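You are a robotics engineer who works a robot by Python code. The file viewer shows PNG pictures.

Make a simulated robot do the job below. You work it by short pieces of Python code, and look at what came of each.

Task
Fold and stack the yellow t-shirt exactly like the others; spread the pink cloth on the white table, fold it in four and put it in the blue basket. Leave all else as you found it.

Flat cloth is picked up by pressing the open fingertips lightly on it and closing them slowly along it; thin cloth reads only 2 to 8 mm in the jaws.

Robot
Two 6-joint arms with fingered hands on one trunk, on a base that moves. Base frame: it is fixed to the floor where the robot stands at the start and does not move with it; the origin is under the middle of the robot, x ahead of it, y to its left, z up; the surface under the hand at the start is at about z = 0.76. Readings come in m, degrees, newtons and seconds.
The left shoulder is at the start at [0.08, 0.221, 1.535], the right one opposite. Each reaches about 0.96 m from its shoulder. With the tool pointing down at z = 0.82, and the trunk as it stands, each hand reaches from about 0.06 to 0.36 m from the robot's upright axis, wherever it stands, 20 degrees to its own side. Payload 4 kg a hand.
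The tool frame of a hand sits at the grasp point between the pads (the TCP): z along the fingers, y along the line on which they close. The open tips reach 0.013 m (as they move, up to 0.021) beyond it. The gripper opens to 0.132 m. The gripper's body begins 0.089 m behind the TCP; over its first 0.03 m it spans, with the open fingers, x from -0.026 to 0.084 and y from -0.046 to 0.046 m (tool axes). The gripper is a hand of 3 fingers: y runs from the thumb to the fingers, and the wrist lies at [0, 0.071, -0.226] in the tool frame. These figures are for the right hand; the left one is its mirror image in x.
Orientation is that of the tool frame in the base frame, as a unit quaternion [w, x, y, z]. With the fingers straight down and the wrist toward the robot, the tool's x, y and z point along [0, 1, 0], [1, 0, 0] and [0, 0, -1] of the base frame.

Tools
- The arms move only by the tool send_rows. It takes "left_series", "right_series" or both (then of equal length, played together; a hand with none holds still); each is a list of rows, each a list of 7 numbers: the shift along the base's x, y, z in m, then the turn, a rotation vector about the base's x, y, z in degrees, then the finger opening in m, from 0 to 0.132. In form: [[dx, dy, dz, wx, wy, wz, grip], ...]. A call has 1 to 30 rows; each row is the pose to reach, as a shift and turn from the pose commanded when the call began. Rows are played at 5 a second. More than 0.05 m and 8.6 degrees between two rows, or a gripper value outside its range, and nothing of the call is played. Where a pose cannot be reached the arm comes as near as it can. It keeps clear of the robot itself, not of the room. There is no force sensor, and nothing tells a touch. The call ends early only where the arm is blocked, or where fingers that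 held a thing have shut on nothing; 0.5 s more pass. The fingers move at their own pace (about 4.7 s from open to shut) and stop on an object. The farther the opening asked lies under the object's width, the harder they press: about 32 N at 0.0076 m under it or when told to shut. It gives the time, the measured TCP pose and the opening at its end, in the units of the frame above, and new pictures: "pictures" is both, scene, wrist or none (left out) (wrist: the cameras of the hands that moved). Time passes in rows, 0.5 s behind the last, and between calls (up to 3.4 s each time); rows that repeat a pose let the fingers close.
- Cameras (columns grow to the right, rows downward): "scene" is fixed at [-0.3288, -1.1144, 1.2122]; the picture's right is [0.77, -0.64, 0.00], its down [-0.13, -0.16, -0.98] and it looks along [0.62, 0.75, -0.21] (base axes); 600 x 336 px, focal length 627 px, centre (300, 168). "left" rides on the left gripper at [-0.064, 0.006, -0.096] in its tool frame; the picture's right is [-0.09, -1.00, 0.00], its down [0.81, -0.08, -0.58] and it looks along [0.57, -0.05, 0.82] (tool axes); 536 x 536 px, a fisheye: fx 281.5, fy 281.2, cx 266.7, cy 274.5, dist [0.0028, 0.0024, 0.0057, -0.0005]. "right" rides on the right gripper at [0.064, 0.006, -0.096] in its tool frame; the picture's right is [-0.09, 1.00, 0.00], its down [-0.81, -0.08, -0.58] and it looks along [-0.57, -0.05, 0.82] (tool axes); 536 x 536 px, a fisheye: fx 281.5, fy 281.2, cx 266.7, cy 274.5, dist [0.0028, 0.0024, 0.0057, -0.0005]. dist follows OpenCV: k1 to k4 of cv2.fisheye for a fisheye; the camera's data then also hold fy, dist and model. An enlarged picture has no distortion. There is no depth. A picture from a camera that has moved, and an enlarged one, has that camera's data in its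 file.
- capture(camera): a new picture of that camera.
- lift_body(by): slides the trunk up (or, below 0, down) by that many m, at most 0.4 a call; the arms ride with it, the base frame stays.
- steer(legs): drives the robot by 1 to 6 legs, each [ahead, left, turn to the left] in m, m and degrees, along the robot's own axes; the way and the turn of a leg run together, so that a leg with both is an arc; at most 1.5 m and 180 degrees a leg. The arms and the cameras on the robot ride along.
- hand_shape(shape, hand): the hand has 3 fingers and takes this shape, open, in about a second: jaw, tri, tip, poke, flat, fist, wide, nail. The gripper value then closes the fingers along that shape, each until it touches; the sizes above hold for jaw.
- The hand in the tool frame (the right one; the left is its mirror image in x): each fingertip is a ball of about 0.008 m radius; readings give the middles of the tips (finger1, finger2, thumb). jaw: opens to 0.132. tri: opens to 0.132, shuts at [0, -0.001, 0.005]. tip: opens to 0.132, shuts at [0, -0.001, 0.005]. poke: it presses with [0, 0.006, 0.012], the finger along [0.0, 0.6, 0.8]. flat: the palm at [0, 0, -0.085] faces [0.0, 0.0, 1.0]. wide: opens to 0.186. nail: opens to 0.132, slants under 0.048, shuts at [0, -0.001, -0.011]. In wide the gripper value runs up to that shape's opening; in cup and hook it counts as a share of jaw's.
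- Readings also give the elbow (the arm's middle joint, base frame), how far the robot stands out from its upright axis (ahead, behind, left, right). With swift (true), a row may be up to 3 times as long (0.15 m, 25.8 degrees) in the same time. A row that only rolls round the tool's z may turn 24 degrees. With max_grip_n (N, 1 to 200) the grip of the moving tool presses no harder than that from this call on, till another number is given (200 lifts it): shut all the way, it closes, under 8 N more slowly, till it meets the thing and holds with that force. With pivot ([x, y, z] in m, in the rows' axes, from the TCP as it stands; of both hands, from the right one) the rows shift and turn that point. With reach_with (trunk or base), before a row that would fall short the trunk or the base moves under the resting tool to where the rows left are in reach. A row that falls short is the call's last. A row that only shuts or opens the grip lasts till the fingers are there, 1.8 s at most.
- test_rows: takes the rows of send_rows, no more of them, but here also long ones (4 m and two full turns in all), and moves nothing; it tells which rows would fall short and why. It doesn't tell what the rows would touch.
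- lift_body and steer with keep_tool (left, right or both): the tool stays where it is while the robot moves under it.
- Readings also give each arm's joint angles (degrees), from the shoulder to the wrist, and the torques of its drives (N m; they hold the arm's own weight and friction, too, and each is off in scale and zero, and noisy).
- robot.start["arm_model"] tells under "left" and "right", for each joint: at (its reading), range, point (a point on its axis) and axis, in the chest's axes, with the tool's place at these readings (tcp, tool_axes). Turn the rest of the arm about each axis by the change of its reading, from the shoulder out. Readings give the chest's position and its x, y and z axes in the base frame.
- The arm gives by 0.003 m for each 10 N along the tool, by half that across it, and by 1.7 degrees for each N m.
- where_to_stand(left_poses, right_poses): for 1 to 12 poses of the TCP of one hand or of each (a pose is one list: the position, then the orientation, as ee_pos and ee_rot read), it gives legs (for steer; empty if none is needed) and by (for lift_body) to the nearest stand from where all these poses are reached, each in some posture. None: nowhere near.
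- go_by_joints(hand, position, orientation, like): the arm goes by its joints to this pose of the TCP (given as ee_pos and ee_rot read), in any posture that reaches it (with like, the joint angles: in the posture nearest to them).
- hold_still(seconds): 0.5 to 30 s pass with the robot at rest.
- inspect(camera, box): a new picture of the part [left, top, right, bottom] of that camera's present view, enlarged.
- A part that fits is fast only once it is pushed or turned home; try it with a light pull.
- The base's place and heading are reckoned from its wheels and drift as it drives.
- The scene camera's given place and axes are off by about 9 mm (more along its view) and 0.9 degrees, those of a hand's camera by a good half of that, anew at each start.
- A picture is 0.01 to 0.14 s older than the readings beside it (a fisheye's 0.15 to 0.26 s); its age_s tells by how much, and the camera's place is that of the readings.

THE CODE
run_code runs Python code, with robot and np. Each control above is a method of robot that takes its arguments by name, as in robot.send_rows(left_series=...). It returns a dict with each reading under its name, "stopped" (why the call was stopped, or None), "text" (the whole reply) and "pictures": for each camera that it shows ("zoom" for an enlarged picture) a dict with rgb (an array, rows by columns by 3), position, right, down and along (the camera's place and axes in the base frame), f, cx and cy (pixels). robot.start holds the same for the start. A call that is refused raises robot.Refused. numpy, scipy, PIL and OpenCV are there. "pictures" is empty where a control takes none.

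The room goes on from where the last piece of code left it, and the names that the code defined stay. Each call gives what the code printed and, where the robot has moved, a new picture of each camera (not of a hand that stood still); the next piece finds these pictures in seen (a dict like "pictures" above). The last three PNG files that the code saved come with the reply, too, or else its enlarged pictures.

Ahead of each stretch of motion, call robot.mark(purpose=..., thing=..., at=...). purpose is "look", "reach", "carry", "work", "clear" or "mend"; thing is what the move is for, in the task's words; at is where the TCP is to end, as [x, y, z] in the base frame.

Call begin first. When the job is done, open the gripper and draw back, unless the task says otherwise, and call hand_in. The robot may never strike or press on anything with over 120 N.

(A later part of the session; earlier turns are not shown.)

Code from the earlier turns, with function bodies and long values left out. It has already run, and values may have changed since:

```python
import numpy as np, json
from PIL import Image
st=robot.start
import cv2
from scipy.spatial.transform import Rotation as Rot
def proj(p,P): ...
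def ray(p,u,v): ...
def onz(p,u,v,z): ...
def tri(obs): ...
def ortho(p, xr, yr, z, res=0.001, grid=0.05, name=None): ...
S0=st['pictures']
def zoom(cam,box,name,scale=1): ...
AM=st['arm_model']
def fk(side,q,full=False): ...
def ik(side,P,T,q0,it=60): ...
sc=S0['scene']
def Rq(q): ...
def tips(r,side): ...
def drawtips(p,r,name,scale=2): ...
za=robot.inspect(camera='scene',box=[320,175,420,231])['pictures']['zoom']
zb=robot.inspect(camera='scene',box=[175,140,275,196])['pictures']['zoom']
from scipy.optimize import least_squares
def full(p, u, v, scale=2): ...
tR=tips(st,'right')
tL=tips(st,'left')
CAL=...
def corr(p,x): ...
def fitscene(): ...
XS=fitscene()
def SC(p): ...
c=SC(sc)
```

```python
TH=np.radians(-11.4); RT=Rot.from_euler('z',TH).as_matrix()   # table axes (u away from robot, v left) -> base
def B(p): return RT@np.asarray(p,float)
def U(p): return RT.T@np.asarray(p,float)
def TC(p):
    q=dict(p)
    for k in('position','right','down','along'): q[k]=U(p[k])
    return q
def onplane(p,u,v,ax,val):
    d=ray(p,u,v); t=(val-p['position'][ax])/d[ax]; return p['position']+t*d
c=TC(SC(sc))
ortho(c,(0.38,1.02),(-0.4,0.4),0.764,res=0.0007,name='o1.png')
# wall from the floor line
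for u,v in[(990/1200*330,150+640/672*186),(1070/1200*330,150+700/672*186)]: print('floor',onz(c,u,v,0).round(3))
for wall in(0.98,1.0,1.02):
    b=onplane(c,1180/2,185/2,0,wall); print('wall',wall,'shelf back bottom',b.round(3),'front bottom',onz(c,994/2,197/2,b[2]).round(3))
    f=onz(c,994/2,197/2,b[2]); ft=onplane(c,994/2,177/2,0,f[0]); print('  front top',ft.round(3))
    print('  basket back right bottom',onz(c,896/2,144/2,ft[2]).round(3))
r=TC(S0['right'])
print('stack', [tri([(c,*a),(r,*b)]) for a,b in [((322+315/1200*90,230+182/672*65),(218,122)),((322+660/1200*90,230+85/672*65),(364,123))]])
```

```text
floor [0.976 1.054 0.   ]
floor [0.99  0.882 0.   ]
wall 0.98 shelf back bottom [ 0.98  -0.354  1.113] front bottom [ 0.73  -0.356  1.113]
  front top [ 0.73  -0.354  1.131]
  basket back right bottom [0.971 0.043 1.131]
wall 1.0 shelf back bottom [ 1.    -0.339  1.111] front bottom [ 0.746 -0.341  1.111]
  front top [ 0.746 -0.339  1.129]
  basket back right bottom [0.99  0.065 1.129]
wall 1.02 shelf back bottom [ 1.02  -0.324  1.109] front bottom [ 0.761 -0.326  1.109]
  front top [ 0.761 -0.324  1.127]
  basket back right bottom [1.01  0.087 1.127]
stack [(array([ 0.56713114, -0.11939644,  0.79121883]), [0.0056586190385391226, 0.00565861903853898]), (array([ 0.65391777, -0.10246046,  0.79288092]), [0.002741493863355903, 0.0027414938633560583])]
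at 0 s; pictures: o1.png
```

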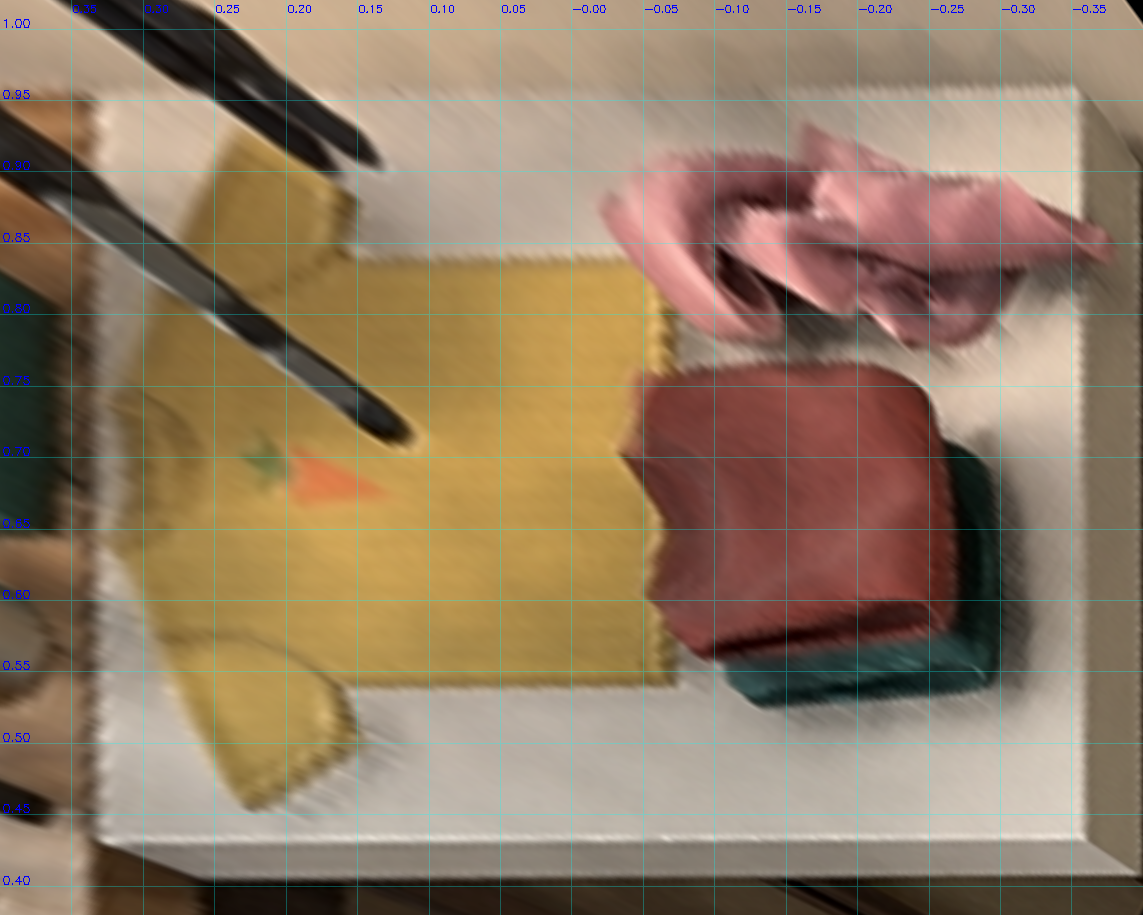

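```python
cz=robot.inspect(camera='right',box=[155,90,425,350])['pictures']['zoom']; rz=TC(cz)
sa=TC(SC(robot.inspect(camera='scene',box=[322,230,412,295])['pictures']['zoom']))
sb=TC(SC(robot.inspect(camera='scene',box=[372,230,462,295])['pictures']['zoom']))
print('collar near',tri([(sa,315/2,182/2),(rz,265/2,253/2)]))
print('collar far',tri([(sa,660/2,85/2),(rz,768/2,243/2)]))
print('neck low',tri([(sa,620/2,205/2),(rz,500/2,534/2)]))
print('fold near',tri([(sa,855/2,500/2),(rz,238/2,982/2)]))
print('fold far',tri([(sb,948/2,350/2),(rz,742/2,962/2)]))
a=ortho(rz,(0.47,0.77),(-0.37,-0.05),0.793,res=0.0005,grid=0.02)
b=ortho(TC(SC(robot.inspect(camera='scene',box=[322,220,462,300])['pictures']['zoom'])),(0.47,0.77),(-0.37,-0.05),0.793,res=0.0005,grid=0.02)
Image.fromarray(np.hstack([a,b])).save('o1.png')
```

```text
collar near (array([ 0.56269862, -0.11474479,  0.78967642]), [0.0009162226160000708, 0.0009162226159999704])
collar far (array([ 0.65529348, -0.10292086,  0.79237227]), [0.0012751640103271292, 0.0012751640103269512])
neck low (array([ 0.61084373, -0.15977796,  0.79251135]), [0.005612607554029542, 0.005612607554029869])
fold near (array([ 0.55332783, -0.30976179,  0.79534784]), [0.003377959340276991, 0.0033779593402770564])
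fold far (array([ 0.71023625, -0.28915277,  0.7893486 ]), [0.003818037883132529, 0.0038180378831324637])
at 0 s; pictures: o1.png
```

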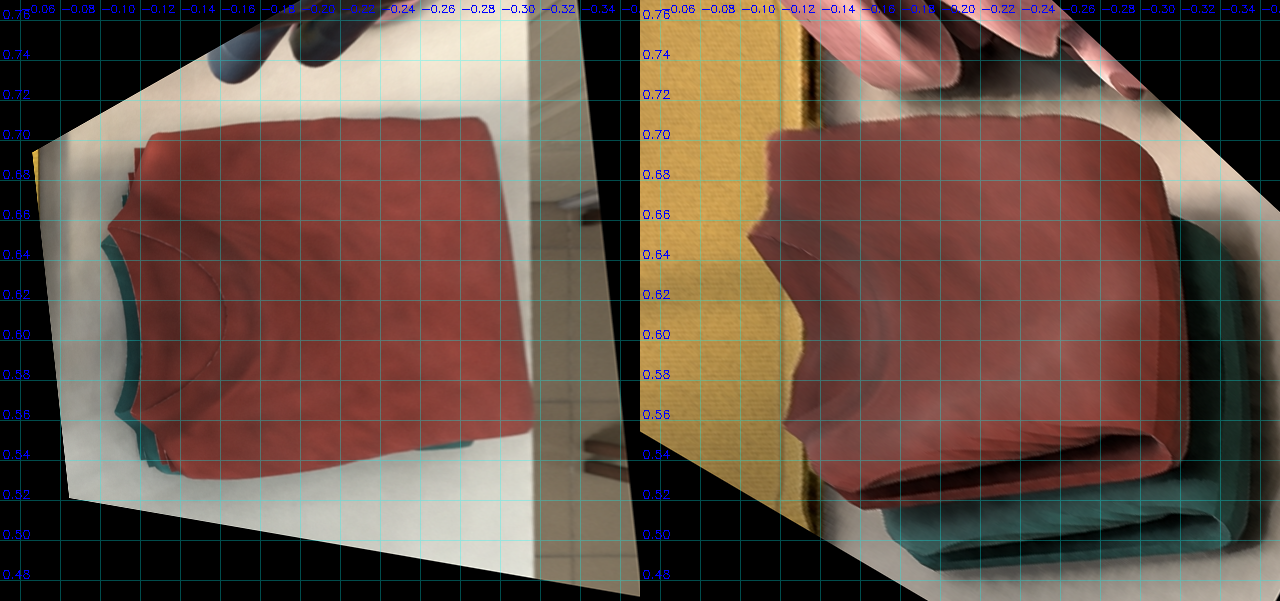

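```python
def Rz(a): return Rot.from_euler('z',a,degrees=True).as_matrix()
def ori(yaw,tu=0,tv=0):
    # yaw: direction of tool y (thumb->fingers) in table axes, 0=+u, 90=+v ; tu/tv: fingers point that many degrees toward +u / +v
    T=Rz(yaw)@np.array([[0,1,0],[1,0,0],[0,0,-1.]])
    return Rot.from_rotvec(np.radians([tv,-tu,0])).as_matrix()@T
SHELF=[(0.725,1.0),(-0.36,0.9),(1.108,1.135)]
BOX=[(0.64,0.95),(0.355,0.6),(0.76,0.885)]
JAR=[(0.46,0.63),(0.375,0.55),(0.76,0.84)]
WALL=[(0.98,1.2),(-2,2),(0,3)]
BASKET=[(0.74,0.98),(0.03,0.36),(1.13,1.19)]
def dbox(P,bx):
    lo=np.array([b[0] for b in bx]);hi=np.array([b[1] for b in bx])
    return np.linalg.norm(np.maximum(0,np.maximum(lo-P,P-hi)),axis=-1)
def chest(stand):  # stand=(u,v,heading in table axes,z)
    return np.array([stand[0],stand[1],stand[3]])+Rz(stand[2])@np.array([0.004,0,0]),Rz(stand[2])
def spheres(side,q,stand,w=0.06):
    c0,C=chest(stand); P,T,pts,_=fk(side,q,True); sg=1 if side=='right' else -1
    out=[]
    for s in np.linspace(0.3,1,5): out.append((pts[1]+(pts[3]-pts[1])*s,0.065))
    for s in np.linspace(0.15,1,8): out.append((pts[3]+(pts[5]-pts[3])*s,0.055 if s<0.4 else 0.043))
    for l,r in [((0,0.045,-0.19),0.045),((0,0.02,-0.15),0.04),((0,0,-0.11),0.046),((sg*0.066,0.006,-0.1),0.024),((0,w/2+0.012,-0.045),0.024),((0,-w/2-0.012,-0.045),0.016),((0,w/2+0.008,0.0),0.018),((0,-w/2-0.008,0.0),0.012)]:
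        out.append((P+T@np.array(l),r))
    return np.array([c0+C@o[0] for o in out]),np.array([o[1] for o in out])
def solve(side,P,T,stand,q0=None):
    c0,C=chest(stand); Pc=C.T@(np.array(P)-c0); Tc=C.T@T
    seeds=[q0] if q0 is not None else [[0,30,0,60,a,-70,b] for a in(-45,45,0) for b in(-130,-60,60,130)]
    best=None
    for s in seeds:
        q,e=ik(side,Pc,Tc,s)
        if best is None or e<best[1]-1e-4: best=(q,e)
        if e<5e-4: break
    return best
def clear(side,q,stand,w=0.06):
    c,r=spheres(side,q,stand,w); return {n:round(float((dbox(c,b)-r).min()),3) for n,b in dict(shelf=SHELF,box=BOX,jar=JAR,wall=WALL).items()}
def armgap(ql,qr,stand):
    a,ra=spheres('left',ql,stand);b,rb=spheres('right',qr,stand)
    return round(float((np.linalg.norm(a[:,None]-b[None],axis=-1)-ra[:,None]-rb[None]).min()),3)
np.set_printoptions(precision=3,suppress=True,linewidth=160)
pairs=[('grasp',(0.80,0.275,0.78),(0.575,0.275,0.78),10,0,0),('top',(0.69,0.32,1.14),(0.465,0.30,1.14),35,35,0),('end',(0.745,-0.03,0.79),(0.52,-0.06,0.79),15,15,35),
 ('half0',(0.69,-0.05,0.78),(0.56,-0.06,0.78),0,20,0),('half1',(0.66,0.31,0.8),(0.53,0.29,0.8),10,30,-30),('stack',(0.675,-0.12,0.83),(0.545,-0.135,0.83),10,30,-20)]
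for stand in[(0.14,0.10,0,1.36),(0.14,0.10,11.4,1.36),(0.14,0.10,0,1.45)]:
  for far in('left','right'):
    print(stand,'far',far)
    for n,F,N,tf,tn,tv in pairs:
        qs={};es={}
        for s in('left','right'):
            qs[s],es[s]=solve(s,F if s==far else N,ori(90 if s=='left' else -90,tf if s==far else tn,tv),stand)
        print('  ',n,'L',qs['left'].round(0),round(es['left'],3),'R',qs['right'].round(0),round(es['right'],3),'gap',armgap(qs['left'],qs['right'],stand),'shelf',clear(far,qs[far],stand)['shelf'])
```

```text
(0.14, 0.1, 0, 1.36) far left
   grasp L [  3.  26.   0.  63.  41. -84.  81.] 0.0 R [-43.  16.   0.  80.  31. -69. 128.] 0.0 gap 0.022 shelf 0.058
   top L [  12.   22.    0.  134.   54. -115.  108.] 0.013 R [ -72.   24.    0.  130.  -13. -104.  140.] 0.0 gap -0.034 shelf 0.013
   end L [-42.  52.   0.  19.  -6. -57. 130.] 0.0 R [  27.  -15.    0.  101. -106.  107. -113.] 0.0 gap 0.09 shelf 0.064
   half0 L [-33.  29.   0.  59.  36. -69. 115.] 0.0 R [  2. -18.   0. 114.  41. -81.  79.] 0.0 gap 0.034 shelf 0.065
   half1 L [  22.    9.    0.   81.   70. -105.   74.] 0.0 R [-67.  18.   0.  76. -21. -73. 149.] 0.0 gap -0.038 shelf 0.138
   stack L [-35.  21.   0.  74.  50. -57. 108.] 0.0 R [  2. -27.   0. 127.  22. -75.  77.] 0.0 gap 0.036 shelf 0.084
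(0.14, 0.1, 0, 1.36) far right
   grasp L [   4.   -4.    0.  104.   41. -100.   93.] 0.0 R [-31.  58.   0.   6.  45. -42.  89.] 0.006 gap 0.066 shelf 0.022
   top L [  21.   -8.    0.  147.   65. -115.  116.] 0.183 R [-47.  37.   0. 103.   7. -90. 127.] 0.0 gap 0.056 shelf 0.017
   end L [-62.  20.   0.  73.  -9. -83. 147.] 0.0 R [  11.   18.    0.   63. -104.   91. -114.] 0.0 gap -0.056 shelf 0.14
   half0 L [-50.   4.   0.  93.  15. -55. 128.] 0.0 R [ -0.  14.   0.  82.  40. -95.  94.] 0.0 gap 0.017 shelf 0.065
   half1 L [  33.  -19.    0.  105. -107.  105. -128.] 0.0 R [-50.  46.   0.  33.  -0. -65. 137.] 0.0 gap 0.033 shelf 0.09
   stack L [-55.   0.   0.  96.  24. -34. 121.] 0.0 R [ -2.   6.   0. 102.  20. -98.  93.] 0.0 gap 0.002 shelf 0.058
(0.14, 0.1, 11.4, 1.36) far left
   grasp L [-10.  36.   0.  47.  41. -78.  78.] 0.0 R [-33.   8.   0.  89.  29. -70. 131.] 0.0 gap 0.038 shelf 0.053
   top L [  -3.   26.    0.  126.   50. -113.  105.] 0.0 R [ -66.   21.    0.  136.  -17. -107.  141.] 0.0 gap -0.031 shelf 0.017
   end L [-52.  50.   0.  25.  -4. -60. 126.] 0.031 R [  46.  -19.    0.  104. -108.  115. -116.] 0.0 gap 0.075 shelf 0.065
   half0 L [-43.  40.   0.  40.  38. -63. 109.] 0.0 R [ 19. -25.   0. 119.  43. -83.  74.] 0.0 gap 0.034 shelf 0.065
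   half1 L [   7.   15.    0.   72.   70. -101.   73.] 0.0 R [-60.  12.   0.  83. -22. -76. 152.] 0.0 gap -0.026 shelf 0.138
   stack L [-45.  29.   0.  61.  53. -55. 102.] 0.0 R [ 21. -34.   0. 131.  26. -75.  69.] 0.0 gap 0.036 shelf 0.084
(0.14, 0.1, 11.4, 1.36) far right
   grasp L [ -9.   3.   0.  96.  41. -98.  95.] 0.0 R [-20.  36.   0.  48.  34. -58. 106.] 0.0 gap 0.07 shelf 0.051
   top L [   1.    2.    0.  147.   59. -115.  119.] 0.128 R [-38.  33.   0. 113.   5. -94. 129.] 0.0 gap 0.031 shelf 0.017
   end L [-70.  26.   0.  64.  -9. -79. 144.] 0.0 R [  26.   12.    0.   72. -105.   95. -112.] 0.0 gap -0.07 shelf 0.14
   half0 L [-58.  10.   0.  86.  18. -55. 124.] 0.0 R [ 14.   7.   0.  91.  40. -98.  93.] 0.0 gap 0.005 shelf 0.065
   half1 L [ 15. -14.   0. 101.  74. -98.  55.] 0.0 R [-41.  34.   0.  54.  -1. -75. 139.] 0.0 gap 0.033 shelf 0.09
   stack L [-62.   6.   0.  90.  31. -35. 114.] 0.0 R [  13.   -0.    0.  109.   21. -100.   90.] 0.0 gap -0.009 shelf 0.058
(0.14, 0.1, 0, 1.45) far left
   grasp L [  3.  32.   0.  37.  44. -69.  68.] 0.0 R [-43.  18.   0.  61.  35. -55. 118.] 0.0 gap 0.062 shelf 0.036
   top L [  12.    9.    0.  130.   49. -107.   94.] 0.0 R [-72.  12.   0. 127. -12. -89. 143.] 0.0 gap -0.039 shelf 0.017
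   end L [-42.  44.   0.  23.  -5. -52. 129.] 0.043 R [  27.  -10.    0.   81. -110.  102. -128.] 0.0 gap 0.073 shelf 0.059
   half0 L [-33.  38.   0.  28.  44. -51.  99.] 0.0 R [  2. -16.   0.  98.  44. -70.  69.] 0.0 gap 0.034 shelf 0.061
   half1 L [  22.   13.    0.   60. -114.   99. -122.] 0.0 R [-67.  21.   0.  55. -24. -57. 156.] 0.0 gap -0.014 shelf 0.138
   stack L [-35.  24.   0.  54.  61. -47.  90.] 0.0 R [  2. -26.   0. 112.  25. -62.  70.] 0.0 gap 0.036 shelf 0.084
(0.14, 0.1, 0, 1.45) far right
   grasp L [  4.  -3.   0.  88.  40. -89.  84.] 0.0 R [-31.  43.   0.  24.  39. -42.  96.] 0.057 gap 0.046 shelf 0.025
   top L [  23.  -31.    0.  147.   54. -110.   86.] 0.16 R [-47.  29.   0. 100.   7. -78. 126.] 0.0 gap 0.104 shelf 0.017
   end L [-62.  24.   0.  53. -10. -66. 150.] 0.0 R [  11.   29.    0.   28. -103.   85. -137.] 0.0 gap 0.002 shelf 0.116
   half0 L [-50.   6.   0.  76.  20. -40. 122.] 0.0 R [ -0.  16.   0.  64.  40. -83.  84.] 0.0 gap 0.032 shelf 0.065
   half1 L [  33.  -15.    0.   86. -110.  100. -142.] 0.0 R [-50.  44.   0.  24.   0. -53. 137.] 0.032 gap 0.013 shelf 0.097
   stack L [-55.   2.   0.  79.  40. -21. 104.] 0.0 R [ -2.   5.   0.  88.  20. -84.  88.] 0.0 gap 0.033 shelf 0.058
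at 0 s; pictures: none, as the robot has not moved
```

```python
# fast closed-form-ish IK (spherical wrist), wrist pitch negative branch
LU=np.linalg.norm(np.array(AM['left']['point'][3])-np.array(AM['left']['point'][1])); LF=np.linalg.norm(np.array(AM['left']['point'][5])-np.array(AM['left']['point'][3]))
WO={}
for s in('left','right'):
    P,T,pts,axs=fk(s,AM[s]['at'],True); WO[s]=(T.T@(pts[5]-P),T.T@axs[6]); print(s,WO[s])
print(LU,LF)
def quick(side,P,T,stand):
    c0,C=chest(stand); Pc=C.T@(np.array(P)-c0); Tc=C.T@T; sg=1 if side=='left' else -1
    W=Pc+Tc@WO[side][0]; d=W-np.array([0.0748,sg*0.2209,0]); h=np.hypot(d[0],d[1]); L=np.linalg.norm(d)
    Lc=np.clip(L,0.05,LU+LF-1e-4)
    el=np.degrees(np.arccos(np.clip((Lc**2-LU**2-LF**2)/(2*LU*LF),-1,1)))
    a=np.degrees(np.arctan2(h,-d[2]))-np.degrees(np.arccos(np.clip((Lc**2+LU**2-LF**2)/(2*LU*Lc),-1,1)))
    q0=[sg*np.degrees(np.arctan2(d[1],d[0])),a,0,el+0,0,0,0]
    hd=np.array([d[0],d[1],0])/h; f=hd*np.sin(np.radians(a+el))-np.array([0,0,1])*np.cos(np.radians(a+el))
    ax=-Tc@WO[side][1]; pitch=np.degrees(np.arccos(np.clip(f@ax,-1,1)))
    E=np.array([0.0748,sg*0.2209,0])+LU*(hd*np.sin(np.radians(a))-np.array([0,0,1])*np.cos(np.radians(a)))
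    return dict(L=L,el=el,pitch=pitch,E=c0+C@E,W=c0+C@W,S=c0+C@np.array([0.0748,sg*0.2209,0]),q0=q0)
def qs_(side,P,T,k,w=0.04):
    sg=1 if side=='right' else -1; P=np.array(P)
    c=[k['S']+(k['E']-k['S'])*s for s in(0.5,0.75,1)]+[k['E']+(k['W']-k['E'])*s for s in np.linspace(0.2,1,6)]
    r=[0.065]*3+[0.055,0.055]+[0.043]*4
    for l,rr in [((0,0.045,-0.19),0.045),((0,0.02,-0.15),0.04),((0,0,-0.11),0.046),((sg*0.066,0.006,-0.1),0.024),((0,0,-0.05),0.035),((0,0.005,0.0),0.022)]:
        c.append(P+T@np.array(l)); r.append(rr)
    return np.array(c),np.array(r)
def margin(PL,TL,PR,TR,stand,det=False):
    m={};sp={}
    for s,P,T in(('left',PL,TL),('right',PR,TR)):
        k=quick(s,P,T,stand); c,r=qs_(s,P,T,k); sp[s]=(c,r)
        m[s+'reach']=0.712-k['L']; m[s+'elb']=(146-k['el'])*0.004; m[s+'pitch']=(114-k['pitch'])*0.004; m[s+'sing']=(k['pitch']-10)*0.004
        m[s+'shelf']=float((dbox(c,SHELF)-r).min())+0.01; m[s+'box']=float((dbox(c,BOX)-r).min())+0.01
    m['gap']=float((np.linalg.norm(sp['left'][0][:,None]-sp['right'][0][None],axis=-1)-sp['left'][1][:,None]-sp['right'][1][None]).min())
    return m if det else min(m.values())
import itertools,time
keys=[('grasp',(0.80,0.275,0.78),(0.575,0.275,0.78),[0,10],[0,10],[0]),('top',(0.69,0.32,1.125),(0.465,0.29,1.125),[35,50],[15,35,50],[-15,0,15]),('end',(0.735,-0.03,0.79),(0.51,-0.06,0.79),[15,30],[0,15,30],[15]),
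 ('half0',(0.695,-0.045,0.78),(0.565,-0.06,0.78),[0,10],[10,20],[0]),('half1',(0.64,0.31,0.8),(0.51,0.29,0.8),[0,15],[15,30],[-15]),('stack',(0.675,-0.12,0.83),(0.545,-0.135,0.83),[0,15],[15,30],[0,-15])]
def score(stand,far,det=False):
    out=[]
    for n,F,N,tf,tn,tv in keys:
        best=(-9,None)
        for a,b,c_ in itertools.product(tf,tn,tv):
            if far=='left': args=(F,ori(90,a,c_),N,ori(-90,b,c_))
            else: args=(N,ori(90,b,c_),F,ori(-90,a,c_))
            m=margin(*args,stand,True); k=min(m,key=m.get)
            if m[k]>best[0]: best=(round(m[k],3),n,k,a,b,c_)
        out.append(best)
        if not det and best[0]<-0.03: break
    return out if det else min(o[0] for o in out)
res=[];t0=time.time()
for far in('left','right'):
  for u,v,h,z in itertools.product((0.08,0.13,0.18),(-0.1,0,0.1,0.2,0.3),((-30,-15,0) if far=='left' else (0,11.4,25,40)),(1.33,1.41,1.49)):
    res.append((score((u,v,h,z),far),far,(u,v,h,z)))
res.sort(key=lambda r:-r[0]); print(time.time()-t0)
for far in('left','right'):
  for r in [r for r in res if r[1]==far][:5]: print(r,score(r[2],r[1],True))
```

```text
left (array([-0.   ,  0.071, -0.226]), array([ 0.   ,  0.643, -0.766]))
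right (array([-0.   ,  0.071, -0.226]), array([ 0.   , -0.643,  0.766]))
0.37686814670385715 0.3441703647904624
1.4647181034088135
(-0.0, 'left', (0.08, 0.1, 0, 1.33)) [(np.float64(0.005), 'grasp', 'rightpitch', 10, 0, 0), (0.023, 'top', 'leftshelf', 35, 15, -15), (np.float64(0.05), 'end', 'leftreach', 30, 30, 15), (np.float64(0.019), 'half0', 'leftreach', 0, 20, 0), (-0.0, 'half1', 'gap', 15, 15, -15), (np.float64(0.037), 'stack', 'leftreach', 0, 30, -15)]
(-0.0, 'left', (0.08, 0.2, -30, 1.33)) [(np.float64(0.017), 'grasp', 'rightpitch', 0, 0, 0), (0.022, 'top', 'leftshelf', 50, 15, -15), (0.077, 'end', 'gap', 30, 30, 15), (0.035, 'half0', 'gap', 0, 20, 0), (-0.0, 'half1', 'gap', 15, 15, -15), (0.055, 'stack', 'gap', 0, 30, -15)]
(-0.0, 'left', (0.08, 0.2, -15, 1.33)) [(np.float64(0.03), 'grasp', 'rightpitch', 10, 0, 0), (0.023, 'top', 'leftshelf', 50, 50, 0), (np.float64(0.045), 'end', 'leftreach', 30, 30, 15), (np.float64(0.025), 'half0', 'leftreach', 0, 20, 0), (-0.0, 'half1', 'gap', 15, 15, -15), (np.float64(0.039), 'stack', 'leftreach', 0, 30, -15)]
(-0.0, 'left', (0.08, 0.3, -30, 1.33)) [(0.044, 'grasp', 'leftbox', 0, 0, 0), (0.023, 'top', 'leftshelf', 50, 50, 0), (np.float64(0.032), 'end', 'leftreach', 30, 30, 15), (np.float64(0.021), 'half0', 'leftreach', 0, 20, 0), (-0.0, 'half1', 'gap', 15, 15, -15), (np.float64(0.032), 'stack', 'leftreach', 0, 30, -15)]
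(-0.0, 'left', (0.13, 0.1, 0, 1.33)) [(np.float64(0.008), 'grasp', 'rightpitch', 0, 0, 0), (0.023, 'top', 'leftshelf', 35, 15, -15), (np.float64(0.074), 'end', 'rightpitch', 30, 30, 15), (0.035, 'half0', 'gap', 0, 20, 0), (-0.0, 'half1', 'gap', 15, 15, -15), (np.float64(0.047), 'stack', 'rightpitch', 0, 30, -15)]
(np.float64(-0.018), 'right', (0.08, 0, 40, 1.33)) [(np.float64(-0.018), 'grasp', 'rightpitch', 0, 10, 0), (0.023, 'top', 'rightshelf', 50, 50, 0), (-0.016, 'end', 'gap', 15, 0, 15), (0.014, 'half0', 'gap', 10, 20, 0), (0.001, 'half1', 'rightbox', 15, 30, -15), (-0.006, 'stack', 'gap', 15, 15, -15)]
(-0.018, 'right', (0.13, 0, 40, 1.33)) [(np.float64(-0.002), 'grasp', 'rightpitch', 0, 10, 0), (0.023, 'top', 'rightshelf', 35, 50, -15), (-0.018, 'end', 'gap', 30, 0, 15), (0.014, 'half0', 'gap', 10, 20, 0), (0.001, 'half1', 'rightbox', 15, 30, -15), (-0.006, 'stack', 'gap', 15, 15, -15)]
(-0.02, 'right', (0.18, 0, 40, 1.33)) [(np.float64(0.006), 'grasp', 'rightpitch', 0, 0, 0), (np.float64(0.011), 'top', 'leftpitch', 35, 50, -15), (-0.02, 'end', 'gap', 30, 0, 15), (0.014, 'half0', 'gap', 10, 20, 0), (0.001, 'half1', 'rightbox', 15, 30, -15), (-0.006, 'stack', 'gap', 15, 15, -15)]
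(np.float64(-0.021), 'right', (0.18, 0, 25, 1.33)) [(np.float64(-0.021), 'grasp', 'rightpitch', 0, 0, 0), (np.float64(-0.006), 'top', 'leftpitch', 50, 50, -15), (0.004, 'end', 'gap', 15, 0, 15), (0.029, 'half0', 'gap', 0, 20, 0), (0.001, 'half1', 'rightbox', 15, 30, -15), (0.012, 'stack', 'gap', 15, 30, -15)]
(np.float64(-0.025), 'right', (0.13, 0.1, 11.4, 1.33)) [(np.float64(-0.025), 'grasp', 'rightpitch', 0, 0, 0), (np.float64(-0.008), 'top', 'leftelb', 50, 35, -15), (-0.02, 'end', 'gap', 15, 0, 15), (0.01, 'half0', 'gap', 10, 20, 0), (0.001, 'half1', 'rightbox', 15, 30, -15), (-0.008, 'stack', 'gap', 15, 15, -15)]
at 0 s; pictures: none, as the robot has not moved
```

```python
from scipy.interpolate import PchipInterpolator
CMD={}; GR={'left':0.132,'right':0.132}; LAST=st
def meas(r,s): return U(r[s+'_ee_pos']),RT.T@Rq(r[s+'_ee_rot'])
def sync(r=None,sides=('left','right')):
    r=r or LAST
    for s in sides: CMD[s]=meas(r,s)
sync()
def stand_of(r=None):
    r=r or LAST; x,y,h=r['robot x, y, heading']; p=U([x,y,0]); return (p[0],p[1],h-np.degrees(TH),r['chest position'][2])
def sample(s,keys,n):
    # keys: (row, pos, T, grip); None keeps the former value
    ts=[0];Ps=[CMD[s][0]];Ts=[CMD[s][1]];Gs=[GR[s]]
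    for t,P,T,g in keys:
        ts.append(t);Ps.append(np.array(P,float) if P is not None else Ps[-1]);Ts.append(T if T is not None else Ts[-1]);Gs.append(g if g is not None else Gs[-1])
    if ts[-1]<n: ts.append(n);Ps.append(Ps[-1]);Ts.append(Ts[-1]);Gs.append(Gs[-1])
    rv=np.array([Rot.from_matrix(T@Ts[0].T).as_rotvec() for T in Ts])
    tt=np.arange(1,n+1); X=np.c_[Ps,rv]
    f=PchipInterpolator(np.r_[-1,ts,n+1],np.r_[X[:1],X,X[-1:]]); Y=f(tt)
    return [(y[:3],Rot.from_rotvec(y[3:]).as_matrix()@Ts[0],float(g)) for y,g in zip(Y,np.interp(tt,ts,Gs))]
def torows(s,seq,base=None):
    P0,T0=base or CMD[s]
    return [[*map(float,B(P-P0)),*map(float,np.degrees(B(Rot.from_matrix(T@T0.T).as_rotvec()))),round(g,4)] for P,T,g in seq]
def plan(L=None,R=None):
    n=int(max(k[-1][0] for k in(L,R) if k)); return {s:sample(s,k,n) for s,k in(('left',L),('right',R)) if k}
def check(pl,stand=None,verbose=True,every=0):
    stand=stand or stand_of(); n=len(next(iter(pl.values()))); q={s:np.array(LAST[s+'_joint angles'],float) for s in CMD}
    worst={}; prev={s:CMD[s] for s in CMD}
    def upd(k,v,i):
        if k not in worst or v<worst[k][0]: worst[k]=(round(float(v),3),i+1)
    for i in range(n):
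        for s in CMD:
            P,T,g=pl[s][i] if s in pl else (*CMD[s],GR[s])
            qn,e=solve(s,P,T,stand,q[s]); dq=np.abs(qn-q[s]).max(); q[s]=qn
            if s in pl:
                upd(s[0]+'_err',-e,i); upd(s[0]+'_step',-np.linalg.norm(P-prev[s][0]),i); upd(s[0]+'_turn',-np.degrees(Rot.from_matrix(T@prev[s][1].T).magnitude()),i); upd(s[0]+'_dq',-dq,i)
                rg=np.array(AM[s]['range']); lim=np.minimum(qn-rg[:,0],rg[:,1]-qn); lim[2]=99; upd(s[0]+'_lim',lim.min(),i)
                for k,v in clear(s,qn,stand,g).items(): upd(s[0]+'_'+k,v,i)
            prev[s]=(P,T)
        upd('gap',armgap(q['left'],q['right'],stand),i)
        if every and (i%every==0 or i==n-1): print(i+1,q['left'].round(0),q['right'].round(0))
    if verbose: print(n,'rows',{k:v for k,v in worst.items() if not(k[2:] in('box','jar','wall','shelf') and v[0]>0.08)})
    return worst
def test(pl):
    n=len(next(iter(pl.values()))); idx=sorted(set(np.linspace(0,n-1,min(n,30)).round().astype(int)))
    print(robot.test_rows(**{s+'_series':[torows(s,pl[s])[i] for i in idx] for s in pl})['text'])
def report(r=None):
    r=r or LAST
    for s in('left','right'):
        P,T=meas(r,s); print(s,'pos',P.round(4).tolist(),'off',((P-CMD[s][0])*1000).round(1),'mm',round(np.degrees(Rot.from_matrix(T@CMD[s][1].T).magnitude()),1),'deg grip',r[s+'_grip_width'],'tipz',tips(r,s)[:,2].round(4).tolist(),'q',r[s+'_joint angles'],'tau',r[s+'_joint torques'])
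    print('t',r['time_s'],'stopped',r['stopped'],'stand',np.round(stand_of(r),3))
def run(pl,quiet=False,**kw):
    global LAST
    n=len(next(iter(pl.values())))
    for a in range(0,n,30):
        r=robot.send_rows(**{s+'_series':torows(s,pl[s][a:a+30]) for s in pl},**kw); LAST=r
        for s in pl:
            P,T,g=pl[s][a:a+30][-1]; CMD[s]=(P,T); GR[s]=g
        if r['stopped']: print('STOPPED',r['text']); break
    if not quiet: report(r)
    return r
def mark(purpose,thing,at): robot.mark(purpose=purpose,thing=thing,at=[round(float(x),3) for x in B(at)])
STAND=(0.12,0.08,0,1.33)
def before(P,T):  # pose now, so that it is (P,T) after the drive to STAND
    s0=stand_of(); Rr=Rz(s0[2]-STAND[2]); return Rr@(np.array(P)-[STAND[0],STAND[1],0])+[s0[0],s0[1],0],Rr@T
PL,TL=before((0.62,0.22,0.93),ori(90,30)); PR,TR=before((0.53,0.0,0.93),ori(-90,25))
print(PL,PR,CMD['left'][0],CMD['right'][0])
pl=plan([(16,PL,TL,0.06)],[(16,PR,TR,0.06)])
check(pl,every=3); test(pl)
```

```text
[0.464 0.235 0.93 ] [0.419 0.002 0.93 ] [0.499 0.377 0.858] [ 0.6   -0.164  0.882]
1 [   5.   38.    0.   26.   -3. -104.   -4.] [   6.   31.    0.   44.   -3. -115.   -6.]
4 [   7.   28.    0.   47.    8. -111.    6.] [   6.   22.    0.   60.    8. -115.    8.]
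7 [   8.   15.    0.   69.   26. -110.   27.] [   5.    9.    0.   81.   27. -114.   33.]
10 [  6.   2.   0.  87.  39. -96.  49.] [  0.  -6.   0.  98.  39. -96.  57.]
13 [  2.  -8.   0.  98.  44. -76.  64.] [-10. -17.   0. 108.  40. -72.  77.]
16 [ -2. -11.   0. 101.  43. -67.  72.] [-17. -21.   0. 111.  37. -61.  87.]
16 rows {'l_err': (-0.0, 16), 'l_step': (-0.015, 9), 'l_turn': (-8.756, 8), 'l_dq': (-7.637, 7), 'l_lim': (2.731, 5), 'l_box': (0.046, 1), 'l_jar': (0.001, 1), 'r_err': (-0.025, 5), 'r_step': (-0.023, 9), 'r_turn': (-8.658, 9), 'r_dq': (-8.913, 7), 'r_lim': (0.0, 2), 'r_shelf': (0.015, 1), 'gap': (0.129, 16)}
right hand would fall short: row 2, 3, 4, 5, 6, 7, 8, 9, 10, 11, 12, 13, 14, 15 (row 2: joint 5 at its end (1 is at the shoulder); short by 0.007 m and 2.0 degrees; another posture of the arm reaches the last pose; with reach_with the robot looks for a place from which the rows are in reach)
left fingertips at the last pose, as now bent (base frame): [[0.512, 0.213, 0.934], [0.491, 0.213, 0.922], [0.501, 0.064, 0.928]]
right fingertips at the last pose, as now bent (base frame): [[0.423, -0.155, 0.932], [0.401, -0.155, 0.922], [0.412, -0.006, 0.928]]
at 0 s; pictures: scene
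```

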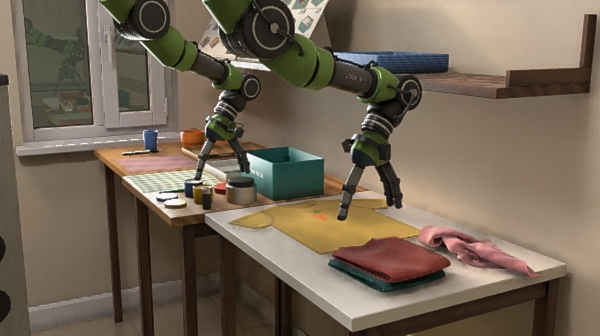

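```python
pl=plan([(6,(0.49,0.35,0.905),ori(28,14),0.10),(18,PL,TL,0.06)],[(6,(0.575,-0.13,0.885),ori(-5,18),0.10),(18,PR,TR,0.06)])
w=check(pl,every=3); test(pl)
```

```text
1 [   5.   37.    0.   30.   -3. -106.   -5.] [   6.   30.    0.   46.   -4. -114.   -6.]
4 [   6.   23.    0.   60.    5. -114.    2.] [   5.   17.    0.   67.    2. -111.    5.]
7 [   7.   14.    0.   75.   14. -114.   14.] [   3.   10.    0.   77.   10. -108.   18.]
10 [   7.    6.    0.   86.   28. -106.   34.] [   1.    2.    0.   89.   24. -103.   40.]
13 [  4.  -3.   0.  95.  39. -89.  54.] [ -5. -10.   0. 102.  36. -86.  64.]
16 [ -0. -10.   0. 101.  43. -71.  68.] [-14. -19.   0. 109.  38. -66.  82.]
18 [ -2. -11.   0. 101.  43. -67.  72.] [-17. -21.   0. 111.  37. -61.  87.]
18 rows {'l_err': (-0.0, 18), 'l_step': (-0.014, 11), 'l_turn': (-8.416, 12), 'l_dq': (-10.951, 2), 'l_lim': (0.201, 5), 'l_box': (0.047, 1), 'l_jar': (0.004, 1), 'r_err': (-0.0, 18), 'r_step': (-0.024, 12), 'r_turn': (-8.525, 12), 'r_dq': (-8.1, 11), 'r_lim': (0.644, 2), 'r_shelf': (0.019, 1), 'gap': (0.129, 18)}
every row is in reach
left fingertips at the last pose, as now bent (base frame): [[0.512, 0.213, 0.934], [0.491, 0.213, 0.922], [0.501, 0.064, 0.928]]
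right fingertips at the last pose, as now bent (base frame): [[0.423, -0.155, 0.932], [0.401, -0.155, 0.922], [0.412, -0.006, 0.928]]
at 0 s; pictures: scene
```

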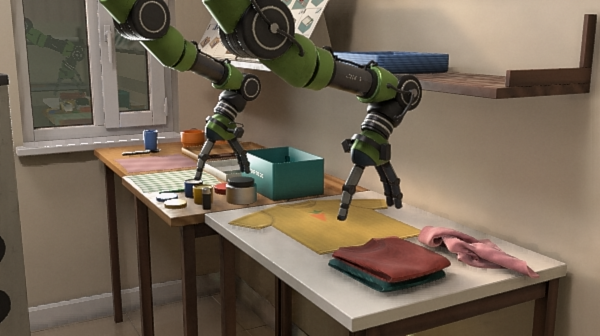

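```python
pl=plan([(6,(0.49,0.35,0.90),ori(28,18),0.10),(19,PL,TL,0.06)],[(6,(0.575,-0.13,0.885),ori(-5,19),0.10),(19,PR,TR,0.06)])
w=check(pl)
for s,P,T in(('left',(0.62,0.22,0.93),ori(90,30)),('right',(0.53,0,0.93),ori(-90,25))): print(solve(s,P,T,STAND))
mark('reach','yellow t-shirt',(0.62,0.22,0.93))
r=run(pl); print(r['left_fingertips'],r['right_fingertips'])
# one arc from the start to STAND
s0=stand_of(); d=Rz(-s0[2])@np.array([STAND[0]-s0[0],STAND[1]-s0[1],0]); turn=STAND[2]-s0[2]
d=Rz(-turn/2)@d
LAST=robot.steer(legs=[[float(d[0]),float(d[1]),float(turn)]]); sync(); report()
```

```text
19 rows {'l_err': (-0.0, 19), 'l_step': (-0.013, 12), 'l_turn': (-7.684, 12), 'l_dq': (-11.999, 2), 'l_lim': (2.922, 4), 'l_box': (0.048, 1), 'l_jar': (0.004, 1), 'r_err': (-0.0, 19), 'r_step': (-0.022, 12), 'r_turn': (-7.855, 12), 'r_dq': (-8.036, 3), 'r_lim': (0.639, 1), 'r_shelf': (0.019, 1), 'gap': (0.129, 19)}
(array([ -1.882,  -4.418,   0.   , 130.489,  39.144, -93.821,  95.205]), np.float64(8.056584666947167e-07))
(array([-16.613, -13.402,   0.   , 140.633,  31.615, -91.669, 108.771]), np.float64(2.340635868617745e-06))
left pos [0.4621, 0.2347, 0.9314] off [-1.8 -0.8  1.4] mm 0.4 deg grip 0.0604 tipz [0.933, 0.9215, 0.9264] q [-2.3, -11.3, 0.0, 102.3, 42.7, -66.6, 72.3] tau [-0.1, 5.29, -0.83, 7.9, 0.14, 0.31, -0.02]
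right pos [0.418, 0.002, 0.9311] off [-1.2 -0.   1.1] mm 0.2 deg grip 0.0597 tipz [0.9318, 0.9221, 0.9268] q [-16.8, -20.9, 0.0, 111.4, 36.5, -60.6, 87.9] tau [-0.61, 1.49, 0.54, 7.73, 0.22, 0.44, 0.12]
t 5.2 stopped None stand [ 0.001 -0.001 11.4    1.535]
[[-0.0117, 0.0374, 0.0051], [0.0115, 0.0377, 0.0051], [0.0008, -0.0396, 0.005]] [[0.0123, 0.038, 0.0051], [-0.0121, 0.0379, 0.0045], [-0.0004, -0.0397, 0.0044]]
left pos [0.6152, 0.2183, 0.9324] off [0. 0. 0.] mm 0.0 deg grip 0.0604 tipz [0.934, 0.9225, 0.9274] q [-2.3, -11.4, 0.0, 102.5, 42.7, -66.7, 72.3] tau [0.09, 6.57, -0.59, 7.58, 0.2, 0.47, -0.07]
right pos [0.5254, -0.0015, 0.9317] off [0. 0. 0.] mm 0.0 deg grip 0.0597 tipz [0.9324, 0.9227, 0.9274] q [-16.8, -21.0, 0.0, 111.5, 36.5, -60.6, 87.9] tau [-0.17, 2.61, 0.59, 7.33, 0.36, 0.46, 0.02]
t 7.4 stopped None stand [ 0.118  0.078 -0.3    1.535]
at 7 s; pictures: scene, right, left
```

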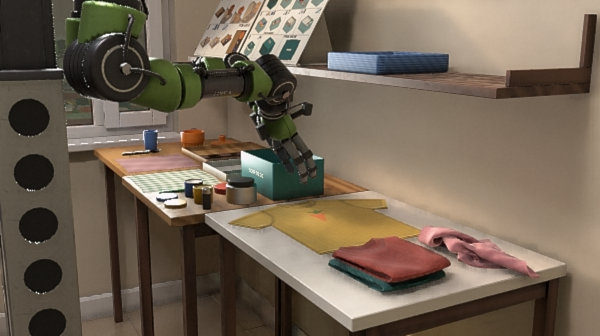

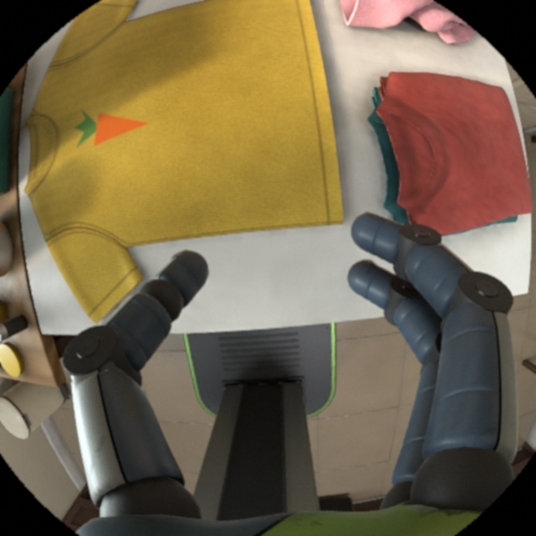

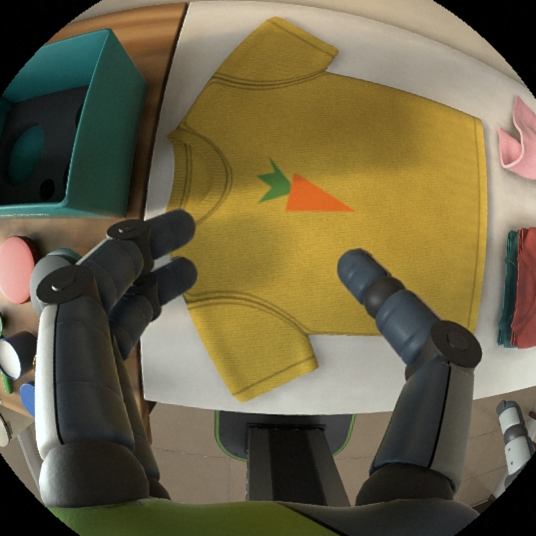

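```python
V1=dict(seen)
a=ortho(TC(seen['left']),(0.40,1.0),(-0.2,0.45),0.764,res=0.0007,name='o1.png')
b=ortho(TC(seen['right']),(0.40,1.0),(-0.38,0.38),0.764,res=0.0007,name='o2.png')
zb=zoom('scene',[280,20,480,132],'z2.png',2)
```

```text
at 7 s; pictures: o1.png, o2.png, z2.png
```

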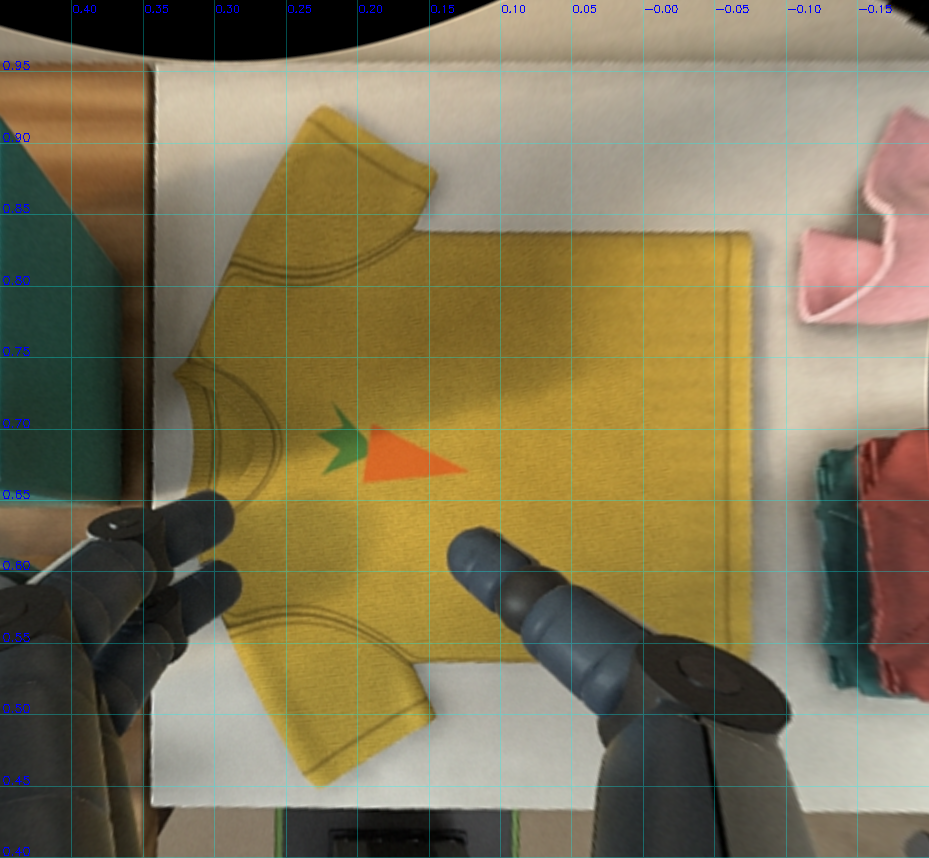

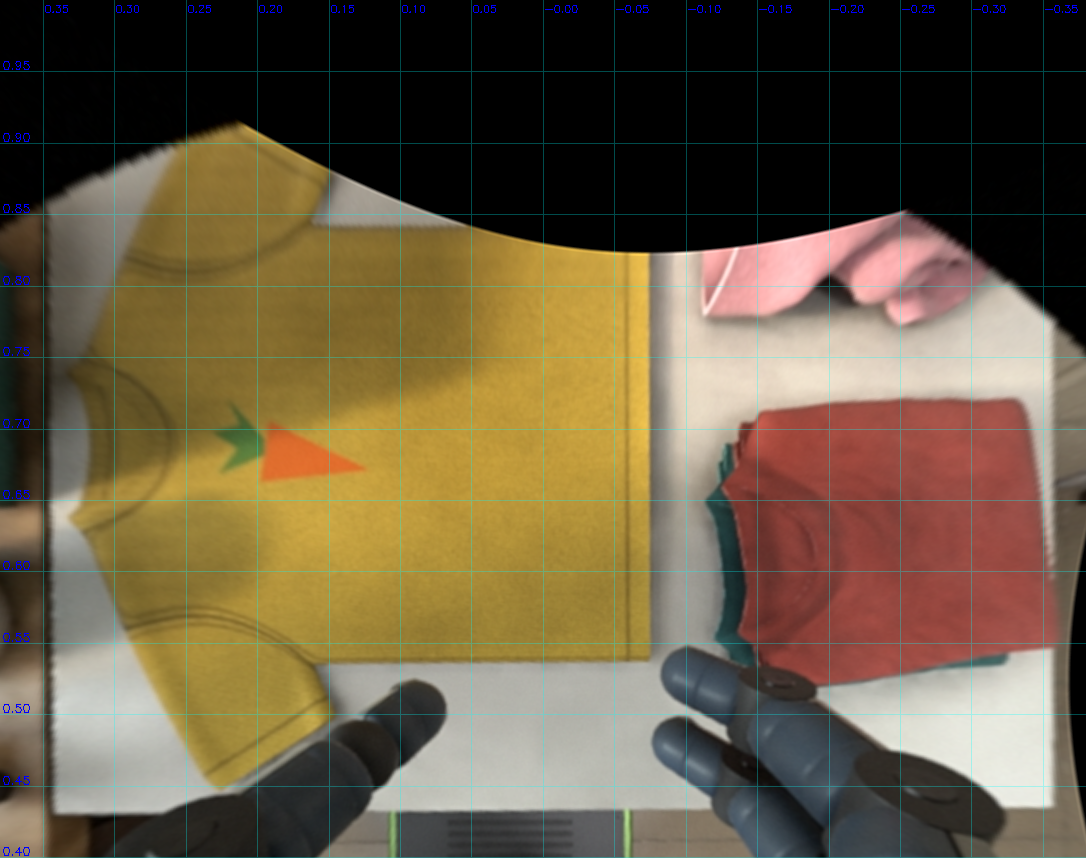

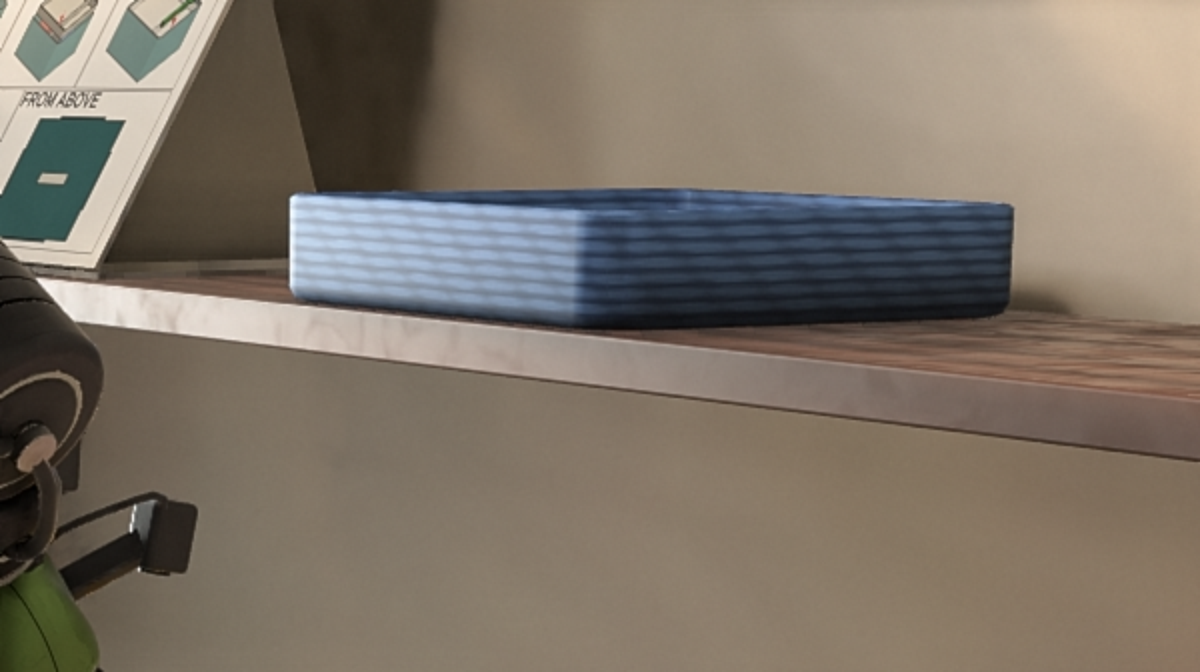

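```python
keys2=[('grasp',(0.803,-0.037,0.777),(0.573,-0.035,0.777),[0,5,10],[0,5],[0],-15),('top',(0.69,-0.07,1.15),(0.46,-0.07,1.15),[35],[15,25,35],[0],0),('mid',(0.69,0.12,0.97),(0.46,0.12,0.97),[35],[15,25,35],[0,-10],0),('end',(0.70,0.30,0.79),(0.47,0.30,0.79),[15,30],[15,30],[0,-15],-10)]
s0=stand_of()
for du,dv in((0,0),(0.04,0)):
 for far in('left','right'):
  for z in(1.22,1.27,1.32,1.37):
    stand=(s0[0]+du,s0[1]+dv,s0[2],z); out=[]
    for n,F,N,tf,tn,tv,dy in keys2:
        best=(-9,)
        for a,b,c_ in itertools.product(tf,tn,tv):
            args=(F,ori(90+dy,a,c_),N,ori(-90+dy,b,c_)) if far=='left' else (N,ori(90+dy,b,c_),F,ori(-90+dy,a,c_))
            m=margin(*args,stand,True); k=min(m,key=m.get)
            if m[k]>best[0]: best=(round(float(m[k]),3),n,k,a,b,c_)
        out.append(best)
    print(du,far,z,out)
```

```text
0 left 1.22 [(0.034, 'grasp', 'leftreach', 10, 5, 0), (0.026, 'top', 'leftshelf', 35, 15, 0), (0.029, 'mid', 'leftshelf', 35, 35, -10), (-0.046, 'end', 'gap', 30, 15, 0)]
0 left 1.27 [(0.017, 'grasp', 'leftreach', 10, 0, 0), (0.01, 'top', 'rightelb', 35, 15, 0), (0.029, 'mid', 'leftshelf', 35, 35, -10), (-0.03, 'end', 'gap', 30, 15, 0)]
0 left 1.32 [(-0.004, 'grasp', 'leftreach', 10, 5, 0), (-0.001, 'top', 'rightelb', 35, 15, 0), (0.029, 'mid', 'leftshelf', 35, 35, -10), (-0.04, 'end', 'gap', 30, 15, -15)]
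0 left 1.37 [(-0.027, 'grasp', 'leftreach', 10, 0, 0), (-0.005, 'top', 'rightelb', 35, 15, 0), (0.029, 'mid', 'leftshelf', 35, 35, -10), (-0.039, 'end', 'gap', 15, 15, -15)]
0 right 1.22 [(0.012, 'grasp', 'gap', 0, 5, 0), (-0.043, 'top', 'leftpitch', 35, 35, 0), (-0.002, 'mid', 'leftpitch', 35, 15, -10), (-0.008, 'end', 'rightbox', 15, 30, -15)]
0 right 1.27 [(0.028, 'grasp', 'gap', 0, 0, 0), (-0.016, 'top', 'leftpitch', 35, 35, 0), (0.017, 'mid', 'leftelb', 35, 15, -10), (-0.025, 'end', 'rightpitch', 15, 30, -15)]
0 right 1.32 [(0.031, 'grasp', 'rightpitch', 0, 5, 0), (0.002, 'top', 'gap', 35, 35, 0), (0.028, 'mid', 'rightshelf', 35, 15, 0), (-0.06, 'end', 'rightpitch', 15, 30, -15)]
0 right 1.37 [(0.0, 'grasp', 'rightpitch', 0, 5, 0), (-0.002, 'top', 'gap', 35, 15, 0), (0.029, 'mid', 'rightshelf', 35, 15, -10), (-0.105, 'end', 'rightpitch', 15, 15, -15)]
0.04 left 1.22 [(0.069, 'grasp', 'leftreach', 10, 0, 0), (0.006, 'top', 'rightelb', 35, 15, 0), (0.029, 'mid', 'leftshelf', 35, 25, -10), (-0.051, 'end', 'gap', 30, 15, 0)]
0.04 left 1.27 [(0.05, 'grasp', 'leftreach', 10, 5, 0), (-0.014, 'top', 'rightelb', 35, 15, 0), (0.029, 'mid', 'leftshelf', 35, 35, -10), (-0.034, 'end', 'gap', 30, 15, 0)]
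0.04 left 1.32 [(0.028, 'grasp', 'leftreach', 10, 5, 0), (-0.027, 'top', 'rightelb', 35, 15, 0), (0.029, 'mid', 'leftshelf', 35, 35, -10), (-0.045, 'end', 'gap', 30, 15, -15)]
0.04 left 1.37 [(0.004, 'grasp', 'leftreach', 10, 0, 0), (-0.032, 'top', 'rightelb', 35, 15, 0), (0.029, 'mid', 'leftshelf', 35, 35, -10), (-0.05, 'end', 'gap', 30, 15, -15)]
0.04 right 1.22 [(0.003, 'grasp', 'gap', 0, 5, 0), (-0.052, 'top', 'leftpitch', 35, 35, 0), (-0.019, 'mid', 'leftelb', 35, 15, -10), (-0.007, 'end', 'rightpitch', 15, 30, 0)]
0.04 right 1.27 [(0.02, 'grasp', 'gap', 0, 0, 0), (-0.025, 'top', 'leftpitch', 35, 35, 0), (-0.001, 'mid', 'leftelb', 35, 15, 0), (-0.009, 'end', 'rightpitch', 15, 30, -15)]
0.04 right 1.32 [(0.036, 'grasp', 'gap', 0, 0, 0), (0.007, 'top', 'gap', 35, 35, 0), (0.015, 'mid', 'leftelb', 35, 15, 0), (-0.042, 'end', 'rightpitch', 15, 30, -15)]
0.04 right 1.37 [(0.019, 'grasp', 'rightpitch', 0, 5, 0), (0.0, 'top', 'gap', 35, 35, 0), (0.029, 'mid', 'rightshelf', 35, 15, -10), (-0.08, 'end', 'rightpitch', 15, 30, -15)]
at 7 s; pictures: none, as the robot has not moved
```

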